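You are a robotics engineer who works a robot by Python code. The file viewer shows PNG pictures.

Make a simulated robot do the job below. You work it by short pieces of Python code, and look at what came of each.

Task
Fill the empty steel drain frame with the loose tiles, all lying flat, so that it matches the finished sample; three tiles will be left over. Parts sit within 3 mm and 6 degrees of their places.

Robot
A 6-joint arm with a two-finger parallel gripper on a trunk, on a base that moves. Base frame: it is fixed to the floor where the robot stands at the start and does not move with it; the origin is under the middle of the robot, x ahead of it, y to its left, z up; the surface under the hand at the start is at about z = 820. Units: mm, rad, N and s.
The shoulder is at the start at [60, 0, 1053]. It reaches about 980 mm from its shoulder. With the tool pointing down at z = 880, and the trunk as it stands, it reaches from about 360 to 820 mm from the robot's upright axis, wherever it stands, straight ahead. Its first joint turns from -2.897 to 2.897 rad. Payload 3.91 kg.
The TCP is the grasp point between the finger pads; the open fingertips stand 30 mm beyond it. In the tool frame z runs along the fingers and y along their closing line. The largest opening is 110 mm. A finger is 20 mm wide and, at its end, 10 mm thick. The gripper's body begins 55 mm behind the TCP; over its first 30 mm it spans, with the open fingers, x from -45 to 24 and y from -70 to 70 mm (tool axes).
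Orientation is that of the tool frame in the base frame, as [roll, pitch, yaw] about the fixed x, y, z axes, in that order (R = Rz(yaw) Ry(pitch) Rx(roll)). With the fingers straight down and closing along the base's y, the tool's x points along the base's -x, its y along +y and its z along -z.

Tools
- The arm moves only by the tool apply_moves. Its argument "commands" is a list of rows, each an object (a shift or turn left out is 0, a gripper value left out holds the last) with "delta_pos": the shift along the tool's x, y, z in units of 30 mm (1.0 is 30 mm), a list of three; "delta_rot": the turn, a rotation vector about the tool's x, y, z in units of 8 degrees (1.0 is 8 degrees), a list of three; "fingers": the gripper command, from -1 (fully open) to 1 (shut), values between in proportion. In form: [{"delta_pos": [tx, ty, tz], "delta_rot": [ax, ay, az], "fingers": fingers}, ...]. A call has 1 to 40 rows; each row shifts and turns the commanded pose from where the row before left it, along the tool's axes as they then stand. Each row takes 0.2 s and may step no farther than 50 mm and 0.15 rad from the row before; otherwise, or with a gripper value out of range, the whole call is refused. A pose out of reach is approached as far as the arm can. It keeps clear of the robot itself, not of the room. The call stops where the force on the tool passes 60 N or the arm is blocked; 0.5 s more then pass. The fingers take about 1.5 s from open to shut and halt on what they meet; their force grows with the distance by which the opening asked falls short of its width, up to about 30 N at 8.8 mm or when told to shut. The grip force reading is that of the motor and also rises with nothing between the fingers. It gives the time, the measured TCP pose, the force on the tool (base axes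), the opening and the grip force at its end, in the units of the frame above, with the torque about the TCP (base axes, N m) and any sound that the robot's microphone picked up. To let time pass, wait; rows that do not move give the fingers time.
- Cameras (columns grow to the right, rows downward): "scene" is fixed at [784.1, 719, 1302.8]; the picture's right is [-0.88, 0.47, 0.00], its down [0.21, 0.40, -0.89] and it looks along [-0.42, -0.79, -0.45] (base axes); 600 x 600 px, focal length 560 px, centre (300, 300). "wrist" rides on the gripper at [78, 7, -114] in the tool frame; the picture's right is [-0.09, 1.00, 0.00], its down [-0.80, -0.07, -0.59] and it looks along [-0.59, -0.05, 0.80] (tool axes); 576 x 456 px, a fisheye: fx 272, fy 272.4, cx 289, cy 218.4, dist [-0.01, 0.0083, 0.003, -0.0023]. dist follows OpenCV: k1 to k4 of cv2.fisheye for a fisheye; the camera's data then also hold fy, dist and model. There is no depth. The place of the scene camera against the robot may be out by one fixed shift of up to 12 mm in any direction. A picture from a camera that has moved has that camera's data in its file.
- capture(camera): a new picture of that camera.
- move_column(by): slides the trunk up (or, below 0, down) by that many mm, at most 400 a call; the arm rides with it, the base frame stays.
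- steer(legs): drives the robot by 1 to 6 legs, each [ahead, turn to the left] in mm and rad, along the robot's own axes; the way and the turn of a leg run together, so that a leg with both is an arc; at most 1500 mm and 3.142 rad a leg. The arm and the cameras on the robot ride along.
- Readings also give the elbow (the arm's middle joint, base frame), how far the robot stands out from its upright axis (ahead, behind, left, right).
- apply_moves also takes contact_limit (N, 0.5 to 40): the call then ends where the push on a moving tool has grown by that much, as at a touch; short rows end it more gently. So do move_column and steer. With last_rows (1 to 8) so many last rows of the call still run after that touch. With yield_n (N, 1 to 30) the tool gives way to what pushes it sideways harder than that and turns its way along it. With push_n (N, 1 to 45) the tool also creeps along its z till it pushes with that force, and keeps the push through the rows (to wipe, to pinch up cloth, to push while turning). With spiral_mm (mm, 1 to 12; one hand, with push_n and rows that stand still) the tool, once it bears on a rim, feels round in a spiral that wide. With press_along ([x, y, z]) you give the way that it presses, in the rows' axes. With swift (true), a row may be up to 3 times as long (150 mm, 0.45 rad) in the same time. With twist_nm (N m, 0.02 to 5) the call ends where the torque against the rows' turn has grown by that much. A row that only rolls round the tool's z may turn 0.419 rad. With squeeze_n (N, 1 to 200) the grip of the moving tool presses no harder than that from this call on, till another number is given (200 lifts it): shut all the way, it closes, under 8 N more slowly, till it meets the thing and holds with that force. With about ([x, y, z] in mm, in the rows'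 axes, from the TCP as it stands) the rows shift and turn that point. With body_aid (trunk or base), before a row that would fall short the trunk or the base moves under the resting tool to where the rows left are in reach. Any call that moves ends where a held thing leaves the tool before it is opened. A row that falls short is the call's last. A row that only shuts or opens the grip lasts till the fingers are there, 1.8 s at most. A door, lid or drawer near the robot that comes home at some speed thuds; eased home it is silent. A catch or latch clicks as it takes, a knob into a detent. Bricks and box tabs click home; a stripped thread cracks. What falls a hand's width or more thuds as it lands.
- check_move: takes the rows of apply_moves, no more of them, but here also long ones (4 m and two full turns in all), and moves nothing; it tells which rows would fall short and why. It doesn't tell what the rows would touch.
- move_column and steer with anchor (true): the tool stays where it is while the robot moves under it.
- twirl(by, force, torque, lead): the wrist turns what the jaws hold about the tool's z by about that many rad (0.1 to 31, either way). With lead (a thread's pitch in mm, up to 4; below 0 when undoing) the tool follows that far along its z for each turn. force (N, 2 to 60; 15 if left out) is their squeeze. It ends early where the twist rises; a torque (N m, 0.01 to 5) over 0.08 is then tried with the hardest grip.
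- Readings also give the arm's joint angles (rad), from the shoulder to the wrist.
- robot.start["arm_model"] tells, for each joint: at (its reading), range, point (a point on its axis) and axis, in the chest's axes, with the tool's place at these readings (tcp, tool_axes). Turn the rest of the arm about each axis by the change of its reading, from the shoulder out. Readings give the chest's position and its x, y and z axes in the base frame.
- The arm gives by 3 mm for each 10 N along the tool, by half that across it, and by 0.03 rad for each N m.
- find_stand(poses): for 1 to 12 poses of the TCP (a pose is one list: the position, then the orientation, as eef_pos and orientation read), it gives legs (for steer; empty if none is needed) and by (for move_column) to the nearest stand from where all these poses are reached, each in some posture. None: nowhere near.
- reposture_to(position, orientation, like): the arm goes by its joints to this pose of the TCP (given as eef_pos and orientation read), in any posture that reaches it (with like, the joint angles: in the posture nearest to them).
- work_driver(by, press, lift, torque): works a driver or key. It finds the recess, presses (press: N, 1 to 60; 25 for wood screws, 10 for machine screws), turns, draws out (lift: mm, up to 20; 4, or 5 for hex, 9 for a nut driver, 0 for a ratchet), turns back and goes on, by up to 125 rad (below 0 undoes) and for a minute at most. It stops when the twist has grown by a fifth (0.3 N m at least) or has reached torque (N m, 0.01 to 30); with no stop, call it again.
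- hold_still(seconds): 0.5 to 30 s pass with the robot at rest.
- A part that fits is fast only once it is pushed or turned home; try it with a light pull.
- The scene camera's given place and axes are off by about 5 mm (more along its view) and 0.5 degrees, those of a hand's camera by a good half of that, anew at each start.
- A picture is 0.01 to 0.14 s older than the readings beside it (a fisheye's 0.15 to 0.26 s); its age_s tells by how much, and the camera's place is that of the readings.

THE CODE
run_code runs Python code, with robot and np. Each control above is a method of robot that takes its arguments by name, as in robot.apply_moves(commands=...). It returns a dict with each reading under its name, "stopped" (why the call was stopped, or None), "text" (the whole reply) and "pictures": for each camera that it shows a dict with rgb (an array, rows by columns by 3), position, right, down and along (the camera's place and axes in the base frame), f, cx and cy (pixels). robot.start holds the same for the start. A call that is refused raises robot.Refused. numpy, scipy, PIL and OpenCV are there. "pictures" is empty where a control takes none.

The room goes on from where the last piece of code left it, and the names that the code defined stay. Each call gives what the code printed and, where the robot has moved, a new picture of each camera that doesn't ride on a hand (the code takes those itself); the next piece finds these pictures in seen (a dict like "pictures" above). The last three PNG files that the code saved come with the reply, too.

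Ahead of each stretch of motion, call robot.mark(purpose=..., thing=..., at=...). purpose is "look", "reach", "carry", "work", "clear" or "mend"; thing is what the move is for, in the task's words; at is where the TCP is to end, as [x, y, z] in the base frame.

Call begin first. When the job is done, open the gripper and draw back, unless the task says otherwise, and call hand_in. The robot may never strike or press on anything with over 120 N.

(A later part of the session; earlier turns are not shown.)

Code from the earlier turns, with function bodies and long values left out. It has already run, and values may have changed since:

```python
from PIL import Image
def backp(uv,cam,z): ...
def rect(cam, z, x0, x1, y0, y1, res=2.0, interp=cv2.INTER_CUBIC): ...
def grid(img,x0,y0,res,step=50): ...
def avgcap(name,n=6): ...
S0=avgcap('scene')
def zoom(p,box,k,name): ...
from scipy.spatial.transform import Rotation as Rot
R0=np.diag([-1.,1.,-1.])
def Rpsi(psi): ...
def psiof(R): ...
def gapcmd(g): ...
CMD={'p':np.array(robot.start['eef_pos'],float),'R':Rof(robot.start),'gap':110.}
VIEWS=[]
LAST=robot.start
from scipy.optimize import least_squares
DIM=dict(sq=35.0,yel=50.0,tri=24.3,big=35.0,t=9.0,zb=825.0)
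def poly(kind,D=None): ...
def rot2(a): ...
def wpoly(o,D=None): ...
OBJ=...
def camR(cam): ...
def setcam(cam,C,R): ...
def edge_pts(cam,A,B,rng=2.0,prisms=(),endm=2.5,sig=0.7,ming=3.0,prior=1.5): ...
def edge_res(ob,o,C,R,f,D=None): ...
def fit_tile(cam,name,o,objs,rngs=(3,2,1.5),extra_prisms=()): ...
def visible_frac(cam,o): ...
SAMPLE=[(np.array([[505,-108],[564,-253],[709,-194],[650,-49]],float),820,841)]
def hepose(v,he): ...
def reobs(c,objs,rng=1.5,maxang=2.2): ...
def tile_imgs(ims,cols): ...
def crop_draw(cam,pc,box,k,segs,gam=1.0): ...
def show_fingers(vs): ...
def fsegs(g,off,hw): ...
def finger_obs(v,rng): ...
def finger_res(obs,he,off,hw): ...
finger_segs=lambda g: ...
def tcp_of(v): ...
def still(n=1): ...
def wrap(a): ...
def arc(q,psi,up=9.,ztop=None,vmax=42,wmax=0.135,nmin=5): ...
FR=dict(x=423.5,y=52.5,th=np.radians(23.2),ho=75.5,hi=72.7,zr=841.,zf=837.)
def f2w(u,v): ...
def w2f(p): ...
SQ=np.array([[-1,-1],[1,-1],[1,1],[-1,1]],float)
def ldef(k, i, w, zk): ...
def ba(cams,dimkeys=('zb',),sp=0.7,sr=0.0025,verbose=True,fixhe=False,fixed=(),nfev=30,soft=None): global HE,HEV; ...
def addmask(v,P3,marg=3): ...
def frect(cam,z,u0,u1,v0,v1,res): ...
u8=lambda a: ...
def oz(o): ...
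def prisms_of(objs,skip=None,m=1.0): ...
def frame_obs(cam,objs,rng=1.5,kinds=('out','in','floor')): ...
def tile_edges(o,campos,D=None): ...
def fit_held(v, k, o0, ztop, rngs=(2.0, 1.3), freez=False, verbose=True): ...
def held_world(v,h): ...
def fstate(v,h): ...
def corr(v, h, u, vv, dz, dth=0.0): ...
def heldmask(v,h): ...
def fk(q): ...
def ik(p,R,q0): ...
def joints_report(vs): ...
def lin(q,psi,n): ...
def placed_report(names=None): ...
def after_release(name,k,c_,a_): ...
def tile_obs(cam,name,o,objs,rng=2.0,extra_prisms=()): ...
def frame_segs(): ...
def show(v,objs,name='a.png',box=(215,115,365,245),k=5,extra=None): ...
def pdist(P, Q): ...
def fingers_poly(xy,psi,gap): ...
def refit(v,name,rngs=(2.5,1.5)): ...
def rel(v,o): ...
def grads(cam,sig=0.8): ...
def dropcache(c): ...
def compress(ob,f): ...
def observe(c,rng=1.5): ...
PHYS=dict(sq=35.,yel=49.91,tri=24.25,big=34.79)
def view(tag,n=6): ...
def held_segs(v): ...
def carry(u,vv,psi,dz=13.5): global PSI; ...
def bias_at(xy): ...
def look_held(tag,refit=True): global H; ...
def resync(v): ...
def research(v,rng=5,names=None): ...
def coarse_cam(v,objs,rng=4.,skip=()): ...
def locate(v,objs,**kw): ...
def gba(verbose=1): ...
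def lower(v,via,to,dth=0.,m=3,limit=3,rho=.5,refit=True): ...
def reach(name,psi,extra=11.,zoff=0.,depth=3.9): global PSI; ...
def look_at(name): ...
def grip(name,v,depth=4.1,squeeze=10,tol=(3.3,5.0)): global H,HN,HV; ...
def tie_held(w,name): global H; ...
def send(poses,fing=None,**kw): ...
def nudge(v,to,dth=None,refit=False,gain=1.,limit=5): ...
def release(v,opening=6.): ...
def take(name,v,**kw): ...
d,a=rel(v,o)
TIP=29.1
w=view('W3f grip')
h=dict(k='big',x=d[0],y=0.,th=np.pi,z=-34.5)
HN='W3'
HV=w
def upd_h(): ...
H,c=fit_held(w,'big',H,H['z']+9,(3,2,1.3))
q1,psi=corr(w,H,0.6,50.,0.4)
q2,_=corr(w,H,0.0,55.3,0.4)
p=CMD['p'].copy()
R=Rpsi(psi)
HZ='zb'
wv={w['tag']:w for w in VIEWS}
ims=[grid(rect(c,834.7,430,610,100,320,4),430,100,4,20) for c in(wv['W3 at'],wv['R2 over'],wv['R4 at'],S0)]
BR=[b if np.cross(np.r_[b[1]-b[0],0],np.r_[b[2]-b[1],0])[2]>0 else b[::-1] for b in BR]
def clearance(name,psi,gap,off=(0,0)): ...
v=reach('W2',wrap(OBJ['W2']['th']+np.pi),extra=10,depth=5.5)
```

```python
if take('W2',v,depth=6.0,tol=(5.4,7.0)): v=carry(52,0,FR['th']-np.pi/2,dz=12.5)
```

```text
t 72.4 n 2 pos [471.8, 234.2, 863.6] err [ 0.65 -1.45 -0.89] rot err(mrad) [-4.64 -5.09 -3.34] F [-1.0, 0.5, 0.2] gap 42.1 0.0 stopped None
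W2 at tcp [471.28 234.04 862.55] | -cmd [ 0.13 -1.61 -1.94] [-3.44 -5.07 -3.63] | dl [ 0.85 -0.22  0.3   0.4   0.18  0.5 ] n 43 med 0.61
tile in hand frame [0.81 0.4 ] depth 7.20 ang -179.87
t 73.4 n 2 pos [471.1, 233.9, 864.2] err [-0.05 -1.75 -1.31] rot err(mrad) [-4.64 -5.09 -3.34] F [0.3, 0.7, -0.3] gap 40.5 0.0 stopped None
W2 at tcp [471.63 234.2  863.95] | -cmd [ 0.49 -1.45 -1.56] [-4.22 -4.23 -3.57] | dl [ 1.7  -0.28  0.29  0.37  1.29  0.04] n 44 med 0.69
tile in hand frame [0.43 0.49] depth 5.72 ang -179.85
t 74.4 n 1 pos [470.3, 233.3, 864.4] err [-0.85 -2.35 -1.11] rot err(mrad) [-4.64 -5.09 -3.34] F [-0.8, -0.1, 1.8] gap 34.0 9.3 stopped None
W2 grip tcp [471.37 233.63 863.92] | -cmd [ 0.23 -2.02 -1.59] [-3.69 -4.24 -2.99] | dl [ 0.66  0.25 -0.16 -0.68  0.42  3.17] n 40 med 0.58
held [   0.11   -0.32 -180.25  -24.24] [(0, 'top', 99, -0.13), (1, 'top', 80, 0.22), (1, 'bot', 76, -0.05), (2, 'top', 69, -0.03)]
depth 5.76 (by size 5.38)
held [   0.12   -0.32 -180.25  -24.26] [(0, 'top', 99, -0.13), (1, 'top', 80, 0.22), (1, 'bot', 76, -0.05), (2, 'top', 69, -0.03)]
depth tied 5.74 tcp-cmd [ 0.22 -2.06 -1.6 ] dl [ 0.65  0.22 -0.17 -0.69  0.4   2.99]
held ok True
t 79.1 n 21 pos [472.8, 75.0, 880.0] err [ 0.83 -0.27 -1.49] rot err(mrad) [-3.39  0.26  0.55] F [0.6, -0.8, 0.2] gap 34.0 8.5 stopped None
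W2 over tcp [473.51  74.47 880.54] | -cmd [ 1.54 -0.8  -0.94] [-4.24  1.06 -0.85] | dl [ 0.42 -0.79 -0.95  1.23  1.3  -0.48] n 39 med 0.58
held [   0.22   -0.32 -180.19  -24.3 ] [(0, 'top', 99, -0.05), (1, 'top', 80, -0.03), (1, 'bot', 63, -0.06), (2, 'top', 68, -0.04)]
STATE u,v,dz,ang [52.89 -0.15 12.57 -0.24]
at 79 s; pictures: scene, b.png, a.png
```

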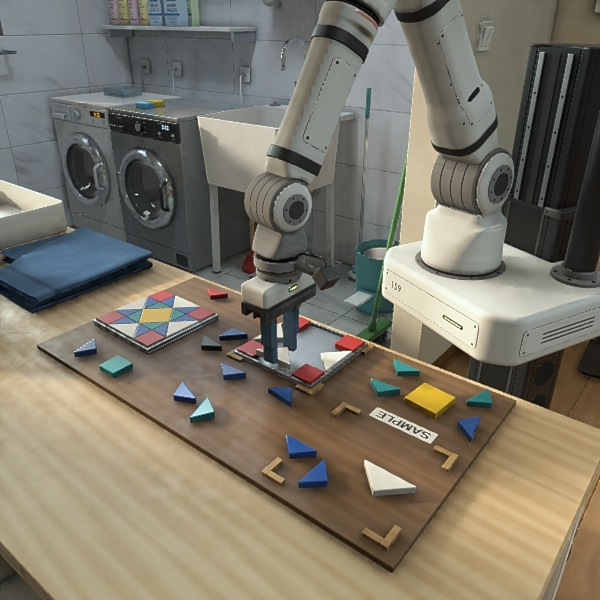

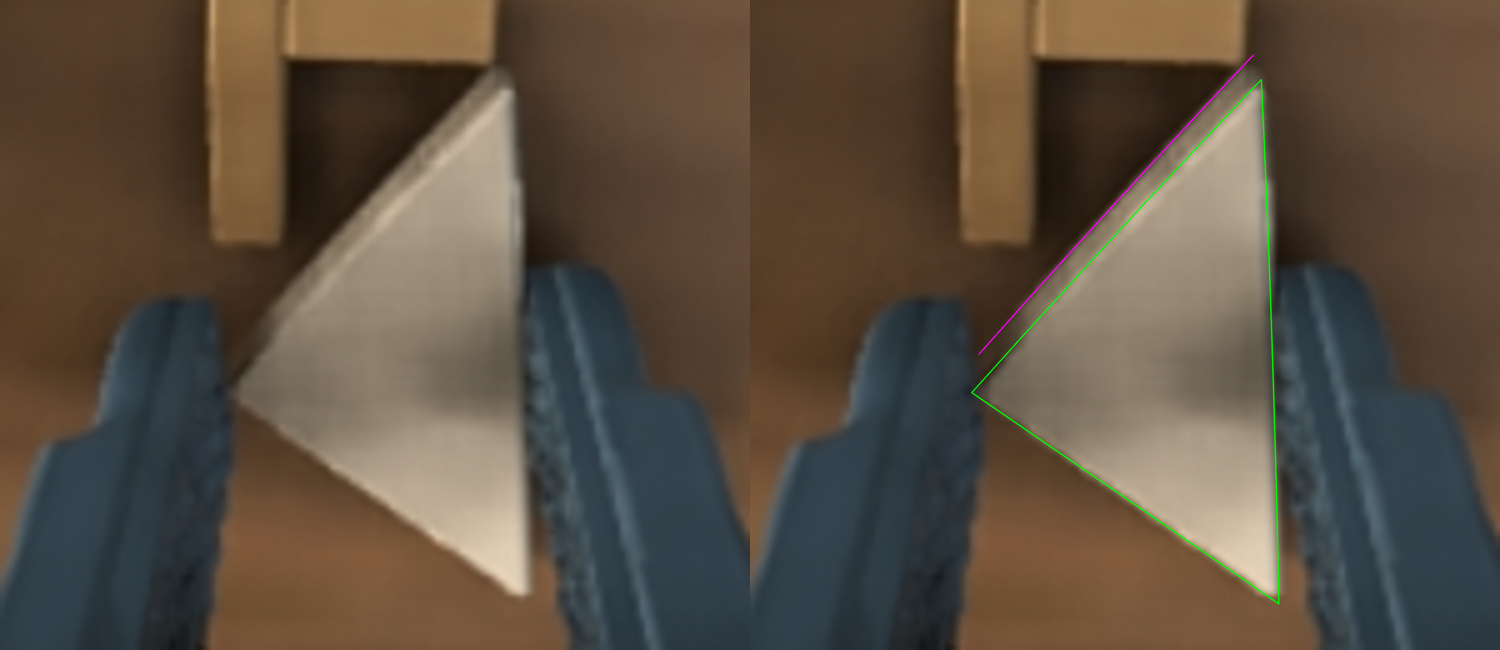

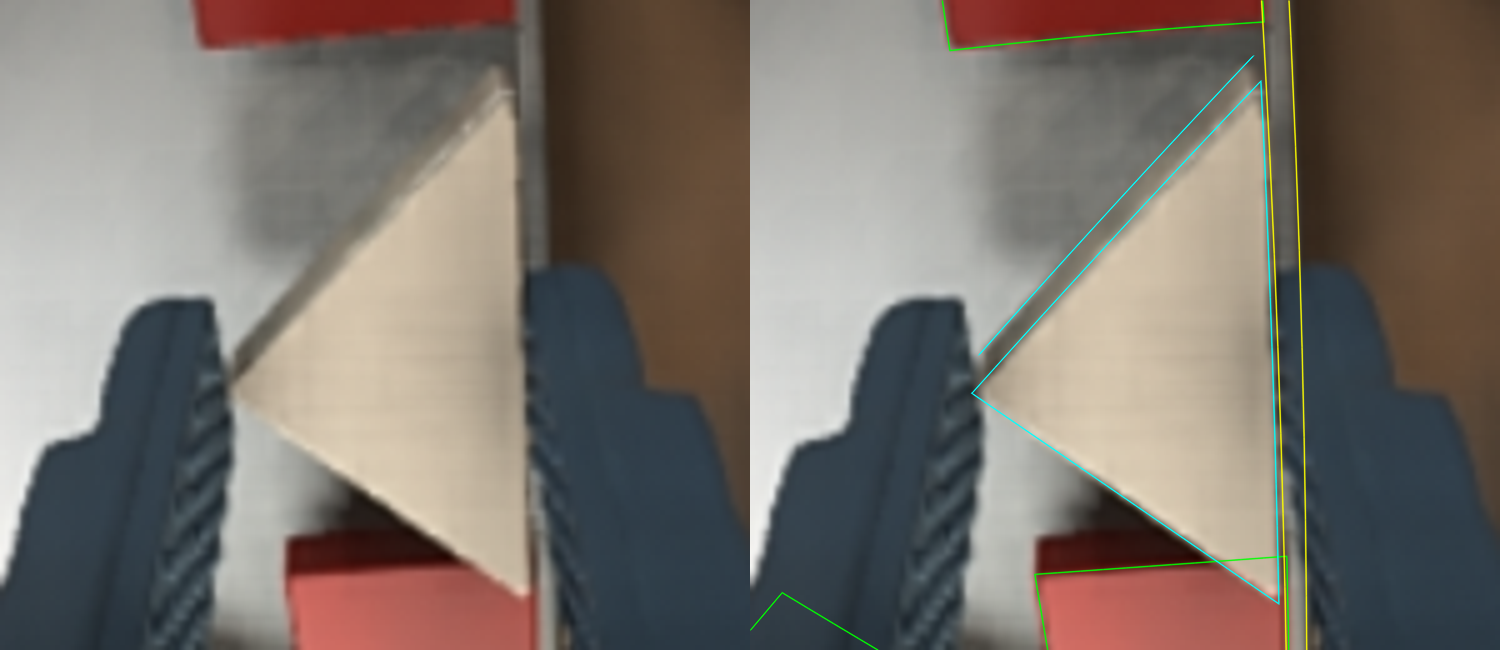

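```python
v=lower(v,(52.2,0.,2.0),(55.0,0.,1.9),refit=False,limit=4)
```

```text
t 81.0 n 7 pos [474.5, 74.2, 868.8] err [ 0.24 -2.27 -2.05] rot err(mrad) [-3.39  0.25 -3.69] F [-0.4, -1.0, -0.5] gap 34.0 8.6 stopped None
W2 in tcp [473.86  74.45 870.09] | -cmd [-0.4  -2.03 -0.76] [-3.99 -0.03 -4.37] | dl [ 0.6  -1.16  0.59  0.12  0.45 -2.18] n 34 med 0.54
held [   0.21   -0.26 -180.27  -24.35] [(0, 'top', 99, -0.0), (1, 'top', 80, -0.15), (1, 'bot', 74, 0.01), (2, 'top', 68, 0.01)]
STATE u,v,dz,ang [53.22 -0.35  2.09 -0.21]
at 81 s; pictures: scene, a.png
```

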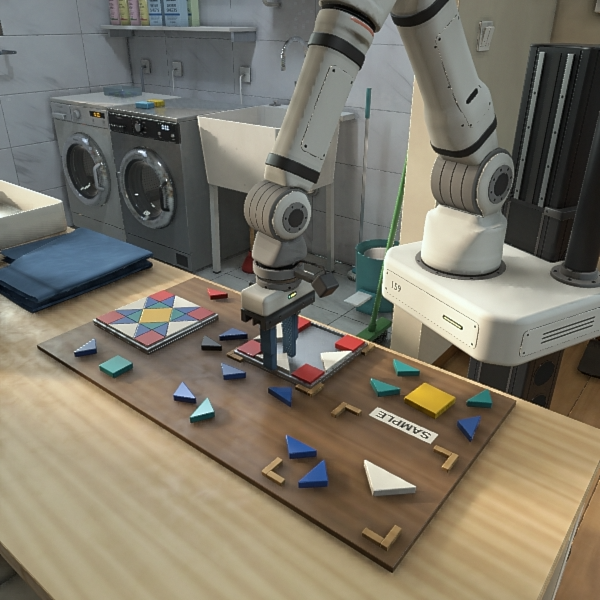

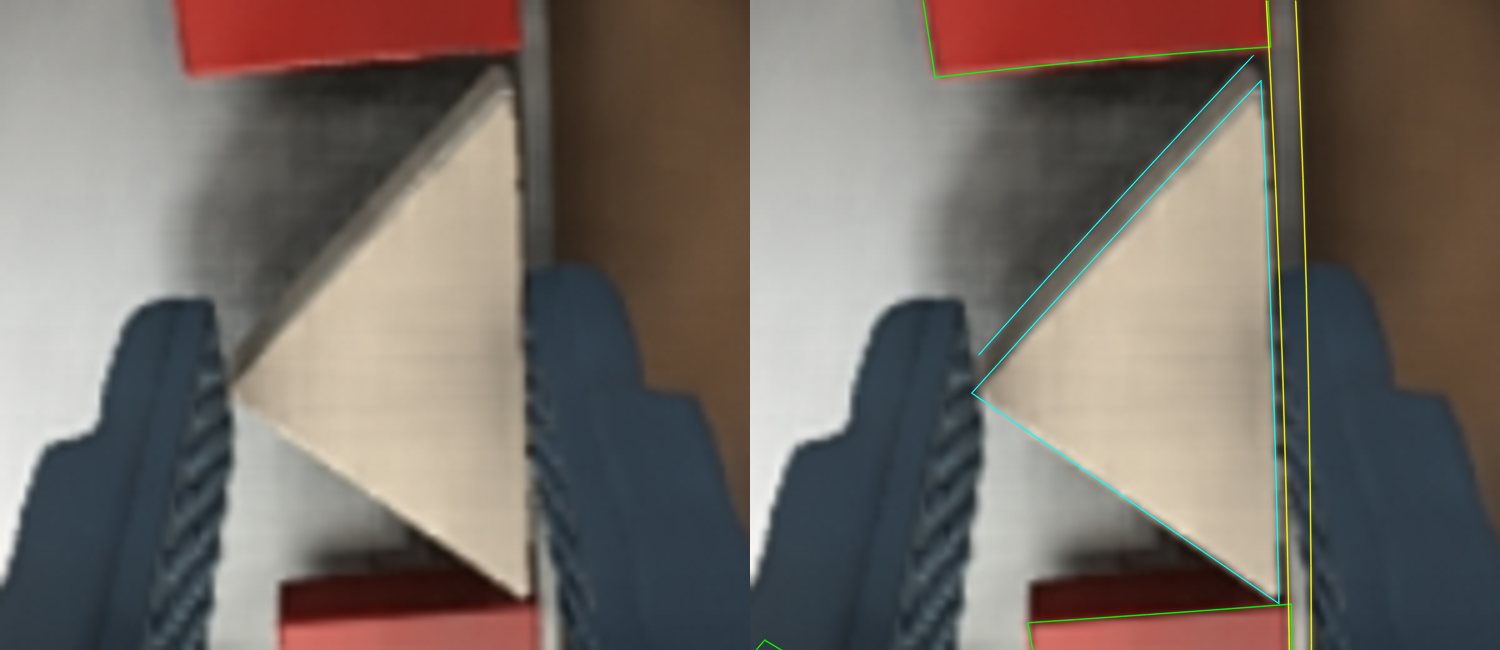

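```python
v=nudge(v,(54.8,0.,2.0))
st=fstate(v,H)
if st[0]>54.2 and abs(st[1])<.9 and st[2]<4:
    v=release(v); Image.open('a.png').save('c.png')
    if np.abs(w2f([OBJ['W2p']['x'],OBJ['W2p']['y']])-[54.5,0]).max()<1.3: v=reach('W4',wrap(OBJ['W4']['th']),extra=10,depth=5.6)
```

```text
t 81.9 n 3 pos [475.0, 75.1, 868.8] err [-0.57 -2.32 -1.96] rot err(mrad) [-4.19  2.09 -3.7 ] F [-1.3, -0.4, -1.2] gap 34.0 8.6 stopped None
W2 in tcp [475.28  74.83 869.28] | -cmd [-0.29 -2.59 -1.48] [-4.29  1.05 -3.83] | dl [ 0.2  -0.75  0.19  1.55 -0.41 -0.67] n 36 med 0.48
held [   0.21   -0.29 -180.37  -24.38] [(0, 'top', 99, -0.1), (1, 'top', 80, -0.18), (1, 'bot', 74, -0.01), (2, 'top', 69, -0.03)]
STATE u,v,dz,ang [54.61 -0.62  1.3  -0.18]
t 82.5 n 1 pos [476.8, 76.7, 870.0] err [ 1.23 -0.72 -0.76] rot err(mrad) [-5.51  2.59 -0.7 ] F [0.0, 0.9, 0.9] gap 41.0 0.1 stopped None
W2p [54.66 -0.08] -0.09 sd [0.08 0.12 0.21]
[(0, 'top', 99, -0.33), (1, 'top', 79, -0.81), (1, 'bot', 72, 0.02), (2, 'top', 69, -0.02)]
rms 1.09 med 0.50 4056 it 17 HE [-0.02 -1.89  2.93  4.46 -1.13  3.14] sd [0.1  0.15 0.33 0.41 0.6  0.76] [  78.18    6.86 -110.02]
{'zb': (830.49, 0.36), 'ho': (75.28, 0.03), 'hi': (72.2, 0.04), 'zr': (839.44, 0.36), 'zf': (834.55, 0.36)} F [424.74  53.19  23.55]
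R1p [ 54.83 -54.62] 0.06 sd [0.17 0.17 0.11]
R2p [54.62 54.63] 0.10 sd [0.17 0.17 0.11]
R3p [-54.33  54.36] 0.18 sd [0.17 0.19 0.11]
R4p [-53.58 -53.18] -0.10 sd [0.18 0.18 0.13]
W1p [  0.63 -54.82] -0.16 sd [0.19 0.18 0.19]
W3p [ 0.14 54.48] 0.13 sd [0.17 0.18 0.1 ]
W2p [54.67 -0.08] -0.09 sd [0.18 0.2  0.22]
clearance [(37.2, 'B6'), (75.6, 'B5')] bias [ 0.62 -1.26 -1.02]
t 85.8 n 14 pos [481.2, 346.6, 863.0] err [ 1.39 -1.45 -1.91] rot err(mrad) [-6.31 -3.07 -0.54] F [-0.9, -0.3, -0.2] gap 44.9 0.1 stopped None
W4 at tcp [480.86 345.59 862.58] | -cmd [ 1.04 -2.46 -2.34] [-9.35 -2.31 -2.05] | dl [ 0.36  0.62 -2.28 -0.17  2.28  0.38] n 21 med 0.53
tile in hand frame [-1.34  0.13] depth 6.58 ang 0.30
at 86 s; pictures: scene, c.png, a.png
```

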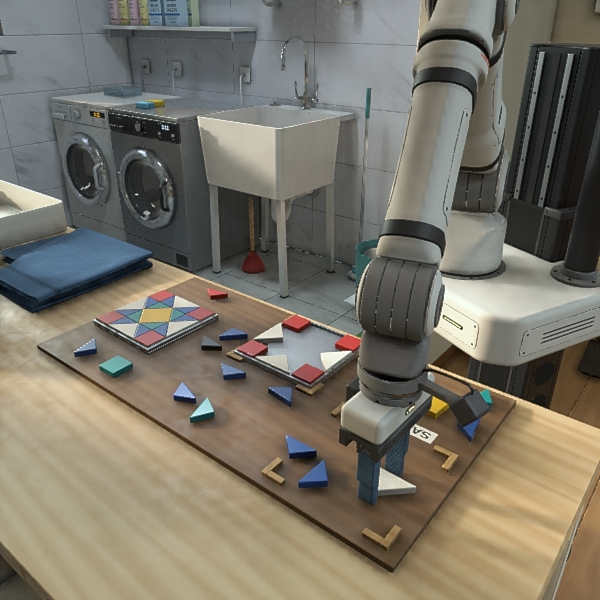

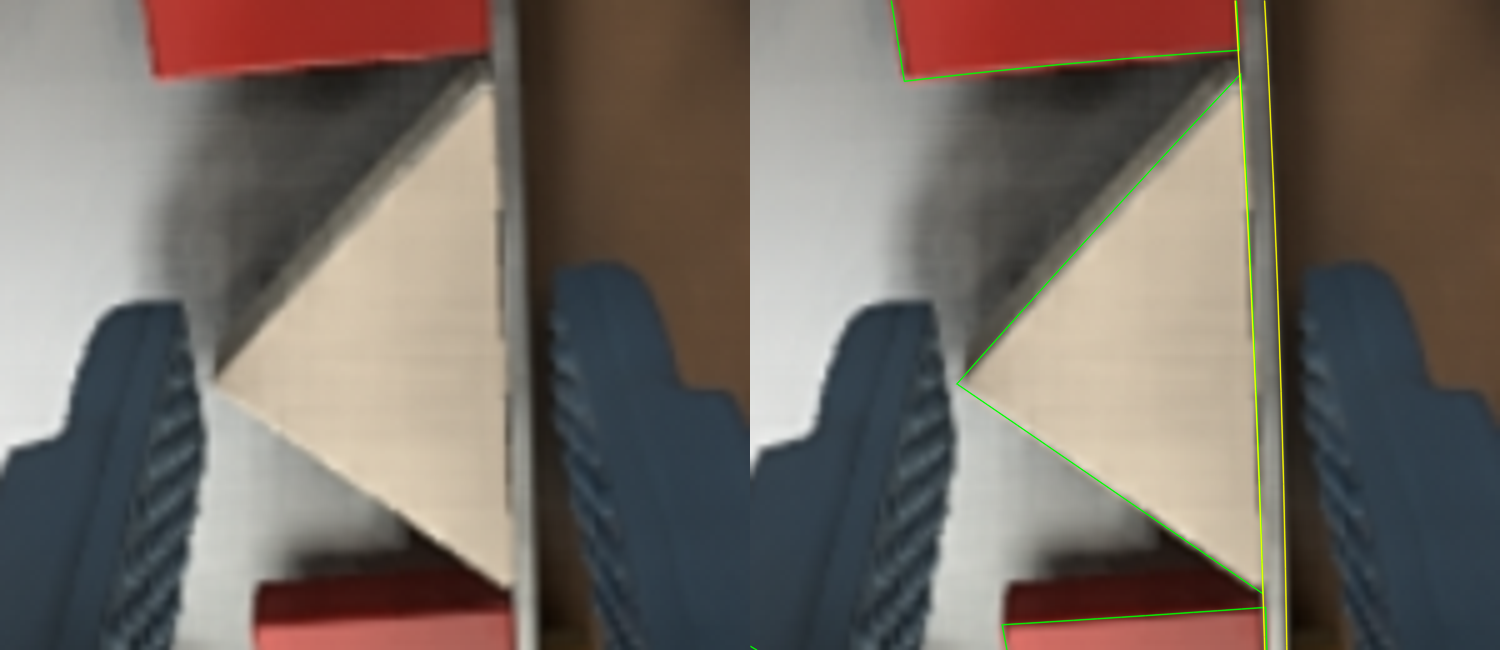

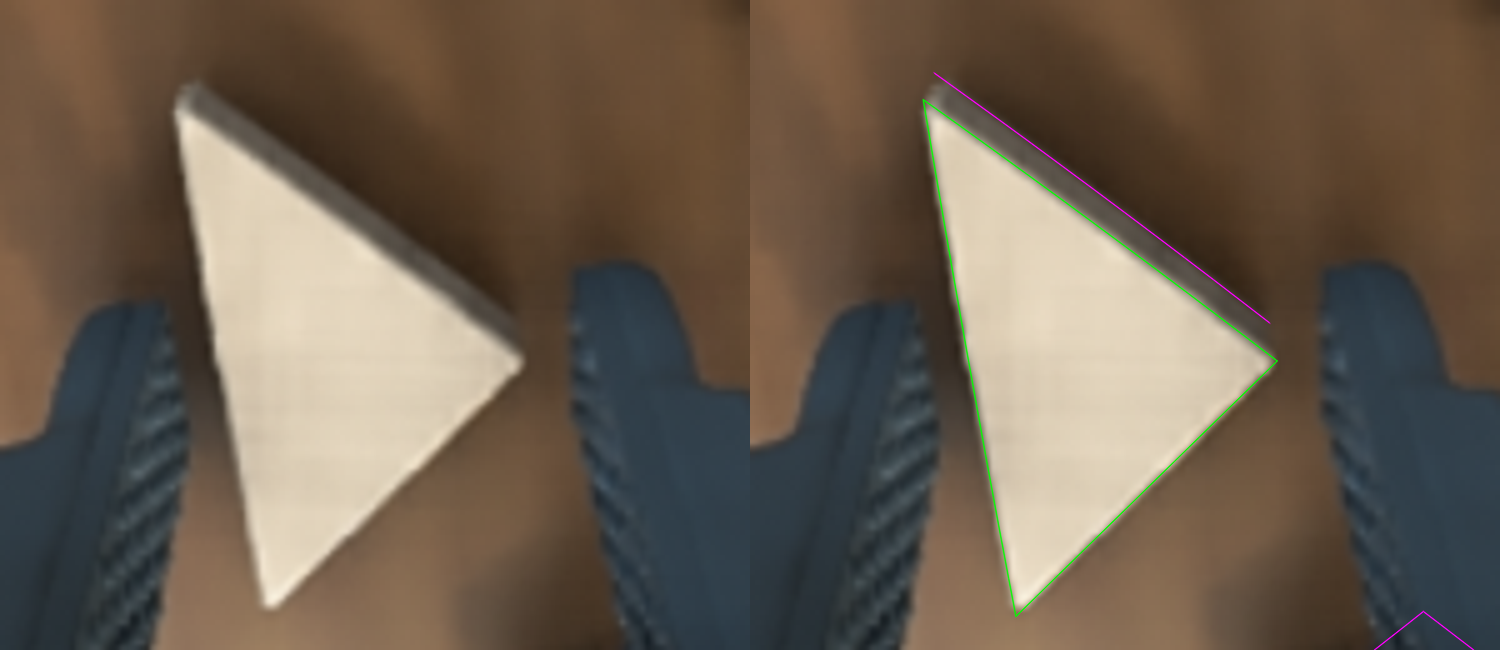

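```python
def gba(verbose=1): ba(VIEWS+[S0],('ho','hi','zr','zf','zb'),sp=1.0,verbose=verbose,fixhe=True)
gba(0); wv={w['tag']:w for w in VIEWS}
print([tcp_of(w)[0][2]-DIM['zr'] for w in VIEWS if w['tag'] in('W3f at','R4 in')], DIM)
TIP=float(tcp_of(wv['W3f at'])[0][2]-DIM['zr'])
E=Rot.from_rotvec([-.0045,-.0015,-.0025]); pe=np.array([403,102,884.]); CMD['R']=E.as_matrix()@CMD['R']; CMD['p']=pe+E.apply(CMD['p']-pe); v['cmd']=CMD['p'].copy()
def grip(name,v,depth=4.9,squeeze=10,tol=(4.3,5.9)):
    # depth: true fingertip depth under the tile's top
    global H,HN,HV
    o=OBJ[name]
    for it in range(2):
        d,a=rel(v,o); dd=d[2]+TIP; print('true depth %.2f'%dd)
        if tol[0]<dd<tol[1] and abs(d[0])<4 and abs(d[1])<3.5: break
        mv=np.array([d[0]*.8*(abs(d[0])>2),d[1]*.8*(abs(d[1])>2),(dd-depth)*(.85 if dd>depth else .45 if it==0 else .8)]); n=int(np.clip(np.ceil(abs(mv[2])/.6),2,5))
        send(lin(CMD['p']+(CMD['R']@R0)@mv,psiof(CMD['R']),n),gapcmd(DIM[o['k']]+6) if it==0 else None); v=look_at(name)
    d,a=rel(v,o); send(still(1),1.0,squeeze_n=squeeze)
    OBJ.pop(name); w=view(name+' grip'); tri_=o['k'] in('tri','big')
    h=dict(k=o['k'],x=d[0],y=0.,th=np.round(a/np.pi)*np.pi if tri_ else 0.,z=-34.); heldmask(w,h); locate(w,OBJ); gba(0); observe(w,1.3); gba(0)
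    zt=DIM['zb']+9-tcp_of(w)[0][2]; h['x']=rel(w,o)[0][0]
    H,c=fit_held(w,o['k'],h,zt,(3.,2.,1.3),verbose=False); HN=name; HV=w
    show(c,{'h':H},'b.png'); return w
def take(name,v,**kw):
    w=grip(name,v,**kw); tie_held(w,name); ok=abs(LAST['finger_gap']-PHYS[H['k']]+.5)<1.5; print('held ok',ok,'true depth %.2f'%(H['z']+9+TIP)); return ok
if take('W4',v): v=carry(-52,0.5,FR['th']-np.pi/2,dz=12.5)
```

```text
[np.float64(29.621041865353163), np.float64(29.282075263130878)] {'sq': 34.877526769942136, 'yel': 49.538306326808, 'tri': 23.919318355786984, 'big': 34.71755457392255, 't': 9.0, 'zb': 830.5660000781407, 'ho': 75.28177255318295, 'hi': 72.20054972332912, 'zr': 839.5134894226521, 'zf': 834.6235995626632}
true depth 5.86
t 87.1 n 1 pos [482.1, 346.3, 862.3] err [ 1.64 -1.47 -1.62] rot err(mrad) [ 1.25 -3.74 -1.02] F [-0.5, 0.4, 0.5] gap 34.2 8.4 stopped None
W4 grip tcp [481.58 345.61 862.63] | -cmd [ 1.12 -2.16 -1.29] [ 0.64 -4.55  0.13] | dl [-0.01  0.33 -1.2  -0.05  0.09 -1.77] n 17 med 0.60
held [ -1.5    0.39   0.12 -22.79] [(0, 'top', 97, 0.02), (1, 'top', 68, 0.01), (2, 'top', 83, -0.14), (2, 'bot', 79, 0.03)]
depth tied 7.21 tcp-cmd [ 0.96 -2.25 -1.53] dl [-0.14  0.23 -1.43 -0.1   0.83 -1.2 ]
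held ok True true depth 6.49
t 90.4 n 14 pos [376.0, 31.5, 882.0] err [-0.48 -1.22  2.07] rot err(mrad) [ 0.4  -5.93  0.23] F [0.3, -0.1, -0.8] gap 34.2 7.9 stopped None
W4 over tcp [376.06  30.5  880.87] | -cmd [-0.43 -2.22  0.94] [-0.71 -5.04  2.03] | dl [ 0.54  0.05 -0.51 -0.67  0.4   0.98] n 48 med 0.62
held [ -1.42   0.35   0.23 -22.79] [(0, 'top', 78, -0.42), (1, 'top', 68, -0.06), (2, 'top', 83, -0.19), (2, 'bot', 78, -0.05)]
STATE u,v,dz,ang [-53.21   0.    14.41   0.34]
at 90 s; pictures: scene, b.png, a.png
```

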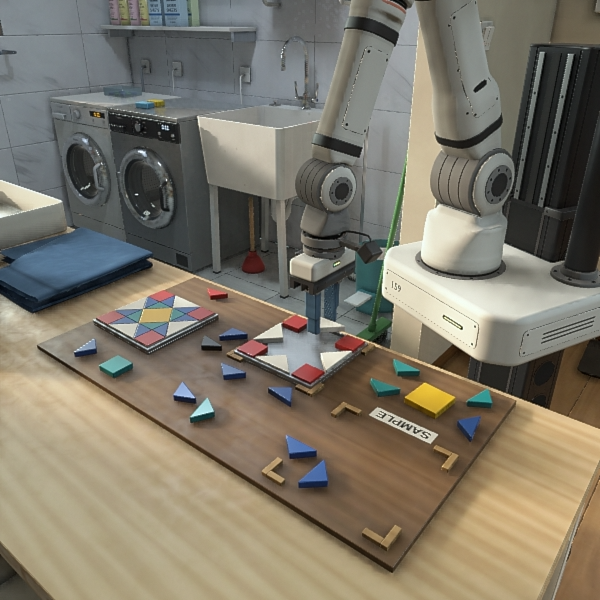

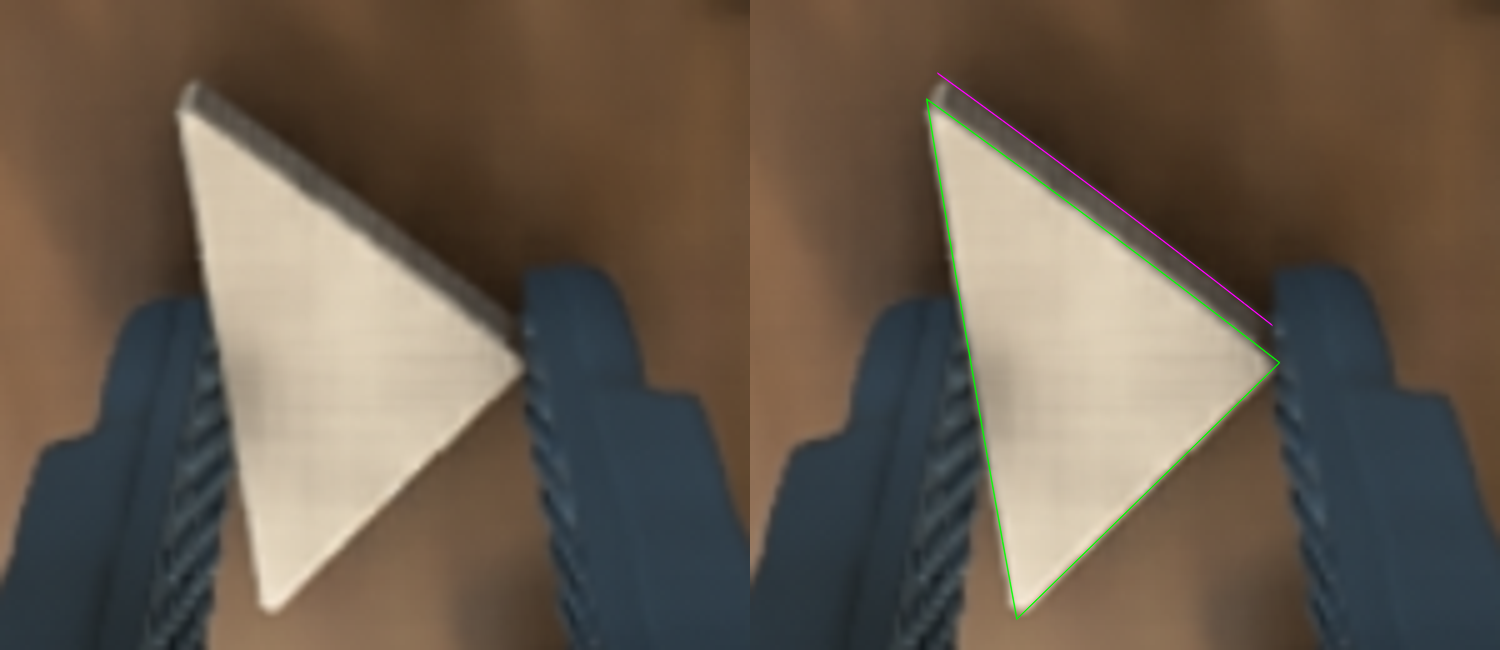

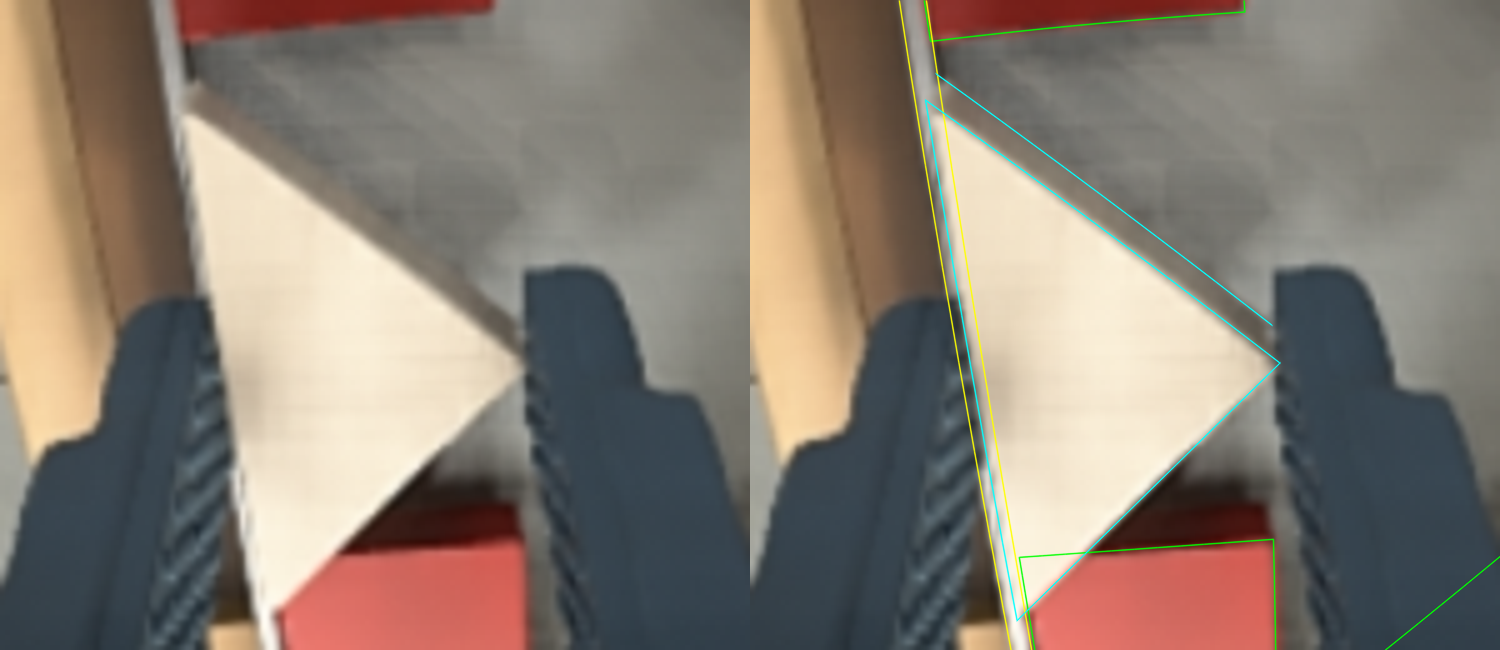

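```python
TIP=29.4
v=lower(v,(-52.2,0.6,3.3),(-55.3,0.5,3.2),refit=False,limit=4)
```

```text
t 91.9 n 7 pos [376.0, 30.6, 869.3] err [ 2.13 -1.36 -0.32] rot err(mrad) [ 1.15 -7.77 -0.87] F [1.7, 0.3, 1.0] gap 34.2 7.9 stopped None
W4 in tcp [375.61  29.93 869.48] | -cmd [ 1.74 -2.03 -0.14] [-2.23 -4.46 -1.84] | dl [ 1.48  0.1   0.31 -0.82  1.51 -1.31] n 36 med 0.65
held [ -1.45   0.43   0.08 -22.79] [(0, 'top', 97, -0.16), (1, 'top', 68, -0.06), (2, 'top', 83, -0.29), (2, 'bot', 78, -0.0)]
STATE u,v,dz,ang [-53.85  -0.41   2.97  -0.22]
at 92 s; pictures: scene, a.png
```

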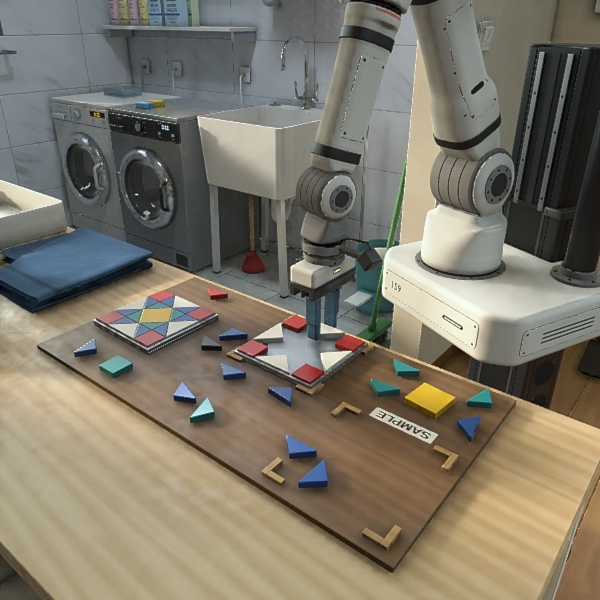

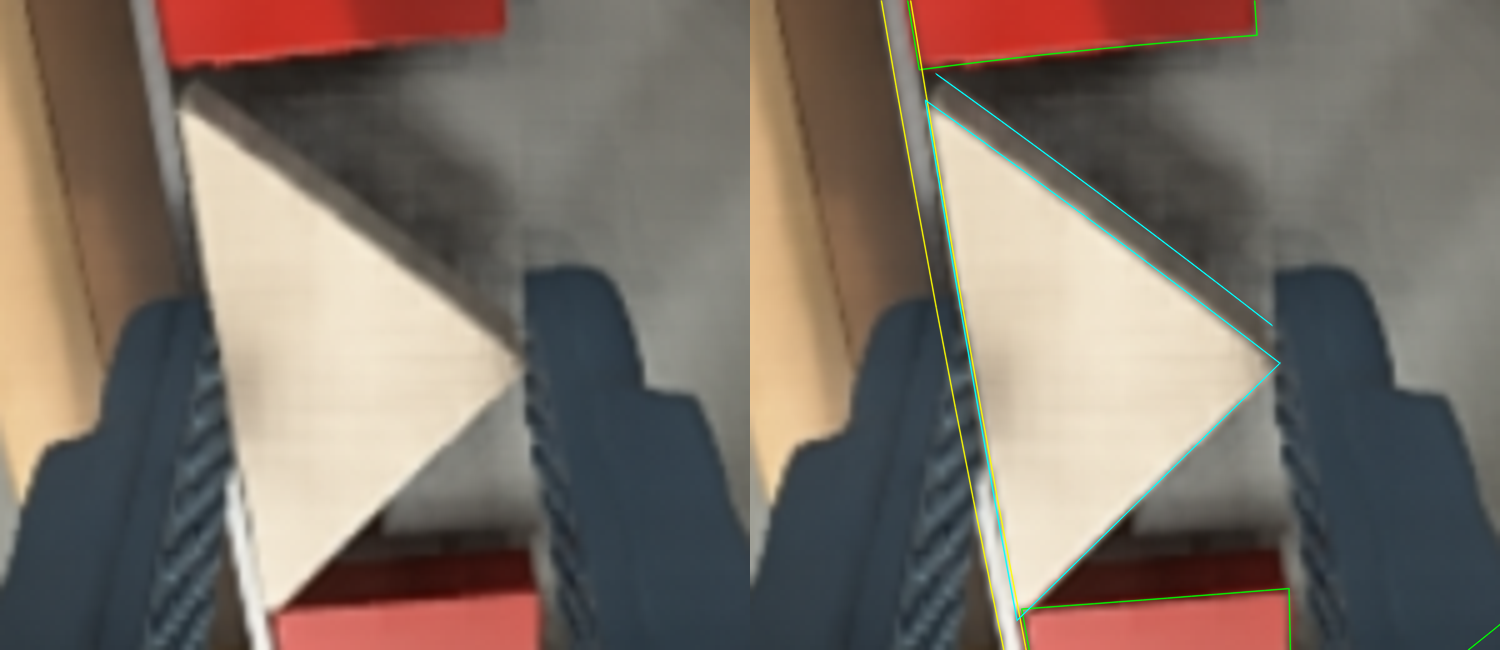

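```python
v=nudge(v,(-54.4,0.5,3.0))
st=fstate(v,H)
if st[0]<-53.9 and abs(st[1]-.4)<.8 and st[2]<4.3: v=release(v)
```

```text
t 92.6 n 2 pos [374.0, 30.9, 867.8] err [ 1.   -1.68 -1.85] rot err(mrad) [ 2.08 -7.37  1.13] F [3.6, 0.1, 1.2] gap 34.0 8.4 stopped None
W4 in tcp [374.44  30.32 869.56] | -cmd [ 1.44 -2.26 -0.09] [-1.83 -6.84  0.44] | dl [-0.23 -0.02 -0.34 -2.37  0.93  0.74] n 35 med 0.64
held [ -1.49   0.48   0.29 -22.78] [(0, 'top', 92, -0.4), (1, 'top', 68, -0.08), (2, 'top', 83, -0.36), (2, 'bot', 79, -0.02)]
STATE u,v,dz,ang [-54.68   0.4    3.04  -0.09]
t 93.6 n 1 pos [374.0, 30.9, 867.7] err [ 1.   -1.68 -1.95] rot err(mrad) [ 1.68 -6.45  1.13] F [0.1, 0.1, -0.1] gap 40.9 0.1 stopped None
W4p [-54.46   0.56] 0.17 sd [0.09 0.11 0.21]
[(0, 'top', 99, -0.33), (1, 'top', 67, -0.03), (2, 'top', 81, -0.24), (2, 'bot', 73, 0.01)]
rms 1.10 med 0.50 4472 it 17 HE [-0.03 -1.88  2.9   4.48 -1.1   3.12] sd [0. 0. 0. 0. 0. 0.] [  78.2     6.85 -110.05]
{'zb': (830.66, 0.14), 'ho': (75.23, 0.03), 'hi': (72.16, 0.04), 'zr': (839.61, 0.15), 'zf': (834.75, 0.14)} F [424.74  53.18  23.55]
R1p [ 54.75 -54.62] 0.07 sd [0.14 0.14 0.1 ]
R2p [54.55 54.55] 0.16 sd [0.14 0.14 0.09]
R3p [-54.32  54.31] 0.18 sd [0.14 0.14 0.09]
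R4p [-53.63 -53.22] -0.18 sd [0.14 0.14 0.12]
W1p [  0.59 -54.79] -0.24 sd [0.17 0.16 0.17]
W3p [ 0.04 54.48] 0.10 sd [0.14 0.14 0.08]
W2p [54.74 -0.52] 0.24 sd [0.15 0.15 0.15]
W4p [-54.46   0.56] 0.17 sd [0.16 0.18 0.21]
at 94 s; pictures: scene, a.png
```

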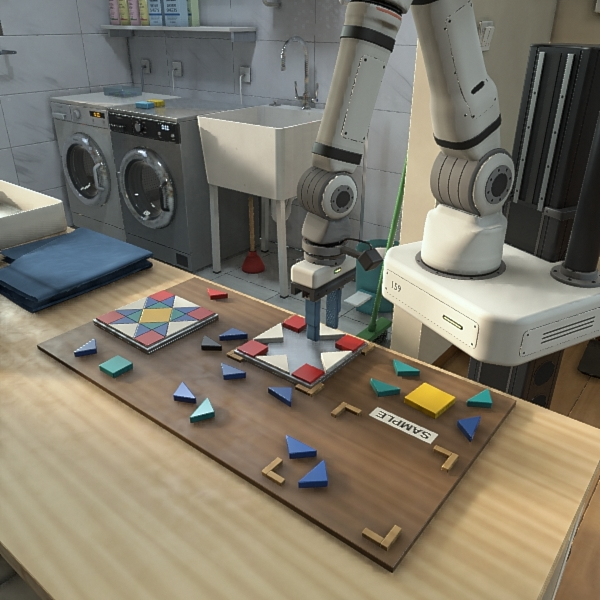

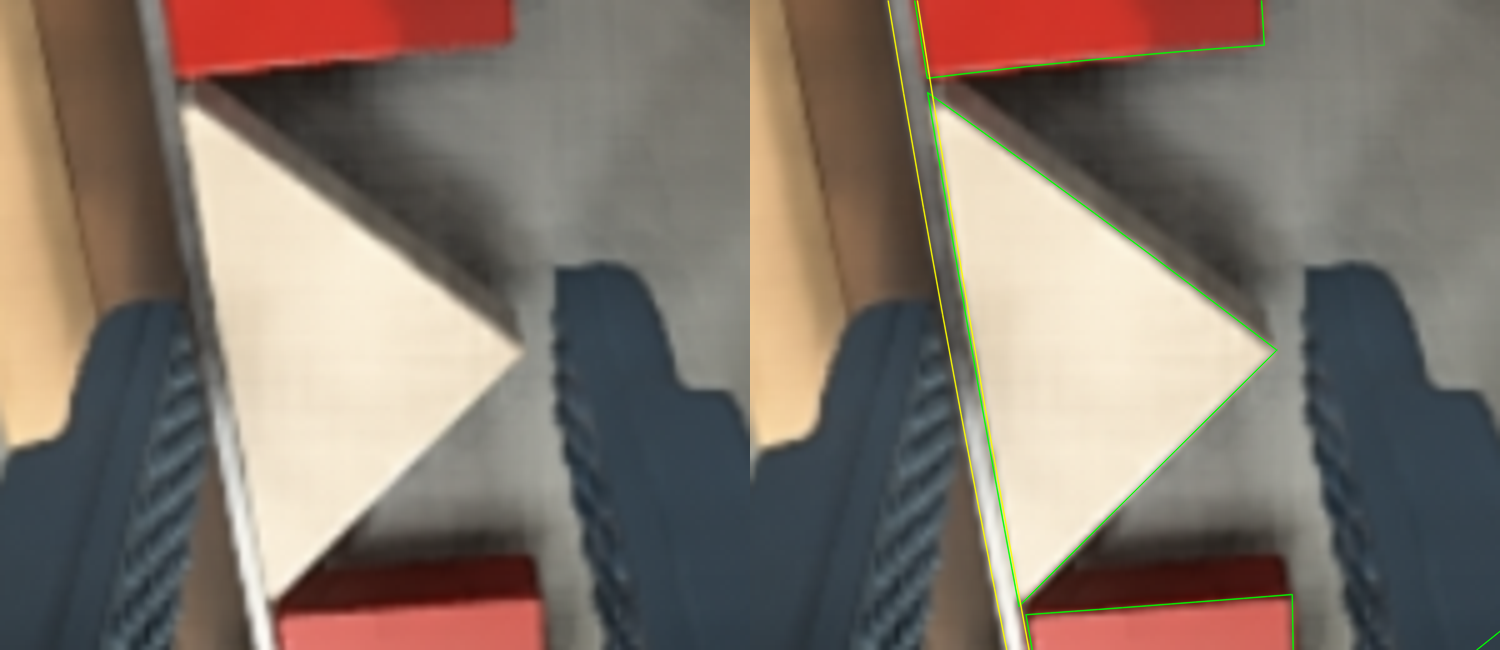

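```python
def scene_now(n=4):
    c=avgcap('scene',n); c['C0']=S0['C0']; c['R0']=S0['R0']; setcam(c,S0['position'],camR(S0)); return c
def frame_check():
    c=scene_now()
    for i,(h,z) in((1,(DIM['ho'],DIM['zr'])),(2,(DIM['ho'],DIM['zr']))):
        A=np.r_[f2w(*(SQ[i]*h)),z]; B=np.r_[f2w(*(SQ[(i+1)%4]*h)),z]; out=[]
        for cc in(S0,c):
            uv,g=edge_pts(cc,A+(B-A)*.05,B-(B-A)*.05,1.2); f=np.array([w2f(p) for p in backp(uv,cc,z)]); k=0 if i==1 else 1; t=f[:,1-k]
            out.append([np.median(f[(t>a)&(t<b),k]) for a,b in((-70,-25),(-25,25),(25,70))])
        print('side',i,np.array(out).tolist())
    return c
c=frame_check(); zoom(c,(220,305,385,405),9,'b.png')
s2=np.sqrt(.5); SLOT={}
for su in(1,-1):
    for sv in(1,-1):
        t='%s%s'%('+' if su>0 else '-','+' if sv>0 else '-')
        for nm,mid,d,pref in(('A',(18*su,54*sv),(su,-sv),(.5*su,.8*sv)),('B',(54*su,18*sv),(-su,sv),(.8*su,.5*sv)),('T',(18*su,18*sv),(su,sv),(.7*su,.7*sv))):
            d=np.array(d)*s2; SLOT[nm+t]=dict(k='tri',c=np.array(mid)+d*12.625,th=np.arctan2(d[1],d[0])-np.pi/2,pref=np.array(pref))
SLOT['Y']=dict(k='yel',c=np.zeros(2),th=np.pi/4,pref=np.zeros(2))
def fpoly(k,c,th):
    P=poly(k,PHYS)
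    if k in('tri','big'): s=PHYS[k]; P=np.array([[-s+1,-s/2],[s-1,-s/2],[s-.7,-s/2+.7],[0,s/2],[-s+.7,-s/2+.7]])
    return P@rot2(th).T+c
def placed_polys(): return {n:fpoly(o['k'],w2f([o['x'],o['y']]),o['th']-FR['th']) for n,o in OBJ.items() if n.endswith('p')}
def gaps(k,c,th,PP=None):
    P=fpoly(k,c,th); PP=PP or placed_polys(); g={n:pdist(P,Q) for n,Q in PP.items()}; g['wall']=72.1-np.abs(P).max(); return g
def gapstr(k,c,th): return {n:round(float(x),2) for n,x in gaps(k,c,th).items() if x<4}
def plan(slot,gmin=.8,gvia=2.6):
    S=SLOT[slot]; PP=placed_polys(); c0=S['c']+S['pref']
    def opt(c0,g,wt):
        return least_squares(lambda c:np.r_[c-c0,[wt*max(0,(g if n!='wall' else g*.6)-x) for n,x in gaps(S['k'],c,S['th'],PP).items()]],c0+.01).x
    t=opt(c0,gmin,3); via=opt(t,gvia,10)
    print(slot,'target',t,'off nominal',t-S['c'],gapstr(S['k'],t,S['th']),'| via',via-t,gapstr(S['k'],via,S['th'])); return t,via
for s in SLOT:
    if s[0] in'AB': plan(s)
```

```text
side 1 [[75.41231473984197, 75.54401673078537, 75.57709627519804], [75.06543281910365, 75.20664983202687, 75.28628298264351]]
side 2 [[75.70635058625109, 75.6614329041618, 75.59735203445368], [75.71232410683727, 75.56678296763508, 75.81330550482434]]
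A++ target [27.43 45.87] off nominal [0.5 0.8] {'R2p': 1.0, 'W3p': 1.01, 'wall': 1.21} | via [-1.53 -3.72] {'R2p': 2.55, 'W3p': 2.55}
B++ target [45.87 27.43] off nominal [0.8 0.5] {'R2p': 1.0, 'W2p': 1.46, 'wall': 1.21} | via [-3.09 -1.55] {'R2p': 2.55, 'W2p': 2.56}
A+- target [ 27.43 -45.87] off nominal [ 0.5 -0.8] {'R1p': 1.22, 'W1p': 0.81, 'wall': 1.21} | via [-1.33  3.79] {'R1p': 2.55, 'W1p': 2.55}
B+- target [ 45.87 -27.43] off nominal [ 0.8 -0.5] {'R1p': 1.1, 'W2p': 0.83, 'wall': 1.21} | via [-3.89  1.45] {'R1p': 2.55, 'W2p': 2.55}
A-+ target [-27.4   45.87] off nominal [-0.47  0.8 ] {'R3p': 0.8, 'W3p': 1.01, 'wall': 1.21} | via [ 1.75 -3.92] {'R3p': 2.54, 'W3p': 2.54}
B-+ target [-45.64  27.41] off nominal [-0.56  0.48] {'R3p': 0.77, 'W4p': 0.76, 'wall': 1.45} | via [ 4.27 -1.75] {'R3p': 2.54, 'W4p': 2.54}
A-- target [-26.78 -45.87] off nominal [ 0.15 -0.8 ] {'R4p': 0.73, 'W1p': 1.08, 'wall': 1.21} | via [1.82 3.87] {'R4p': 2.54, 'W1p': 2.55}
B-- target [-45.67 -26.43] off nominal [-0.6  0.5] {'R4p': 0.67, 'W4p': 0.77, 'wall': 1.42} | via [4.34 1.86] {'R4p': 2.54, 'W4p': 2.54}
at 94 s; pictures: b.png
```

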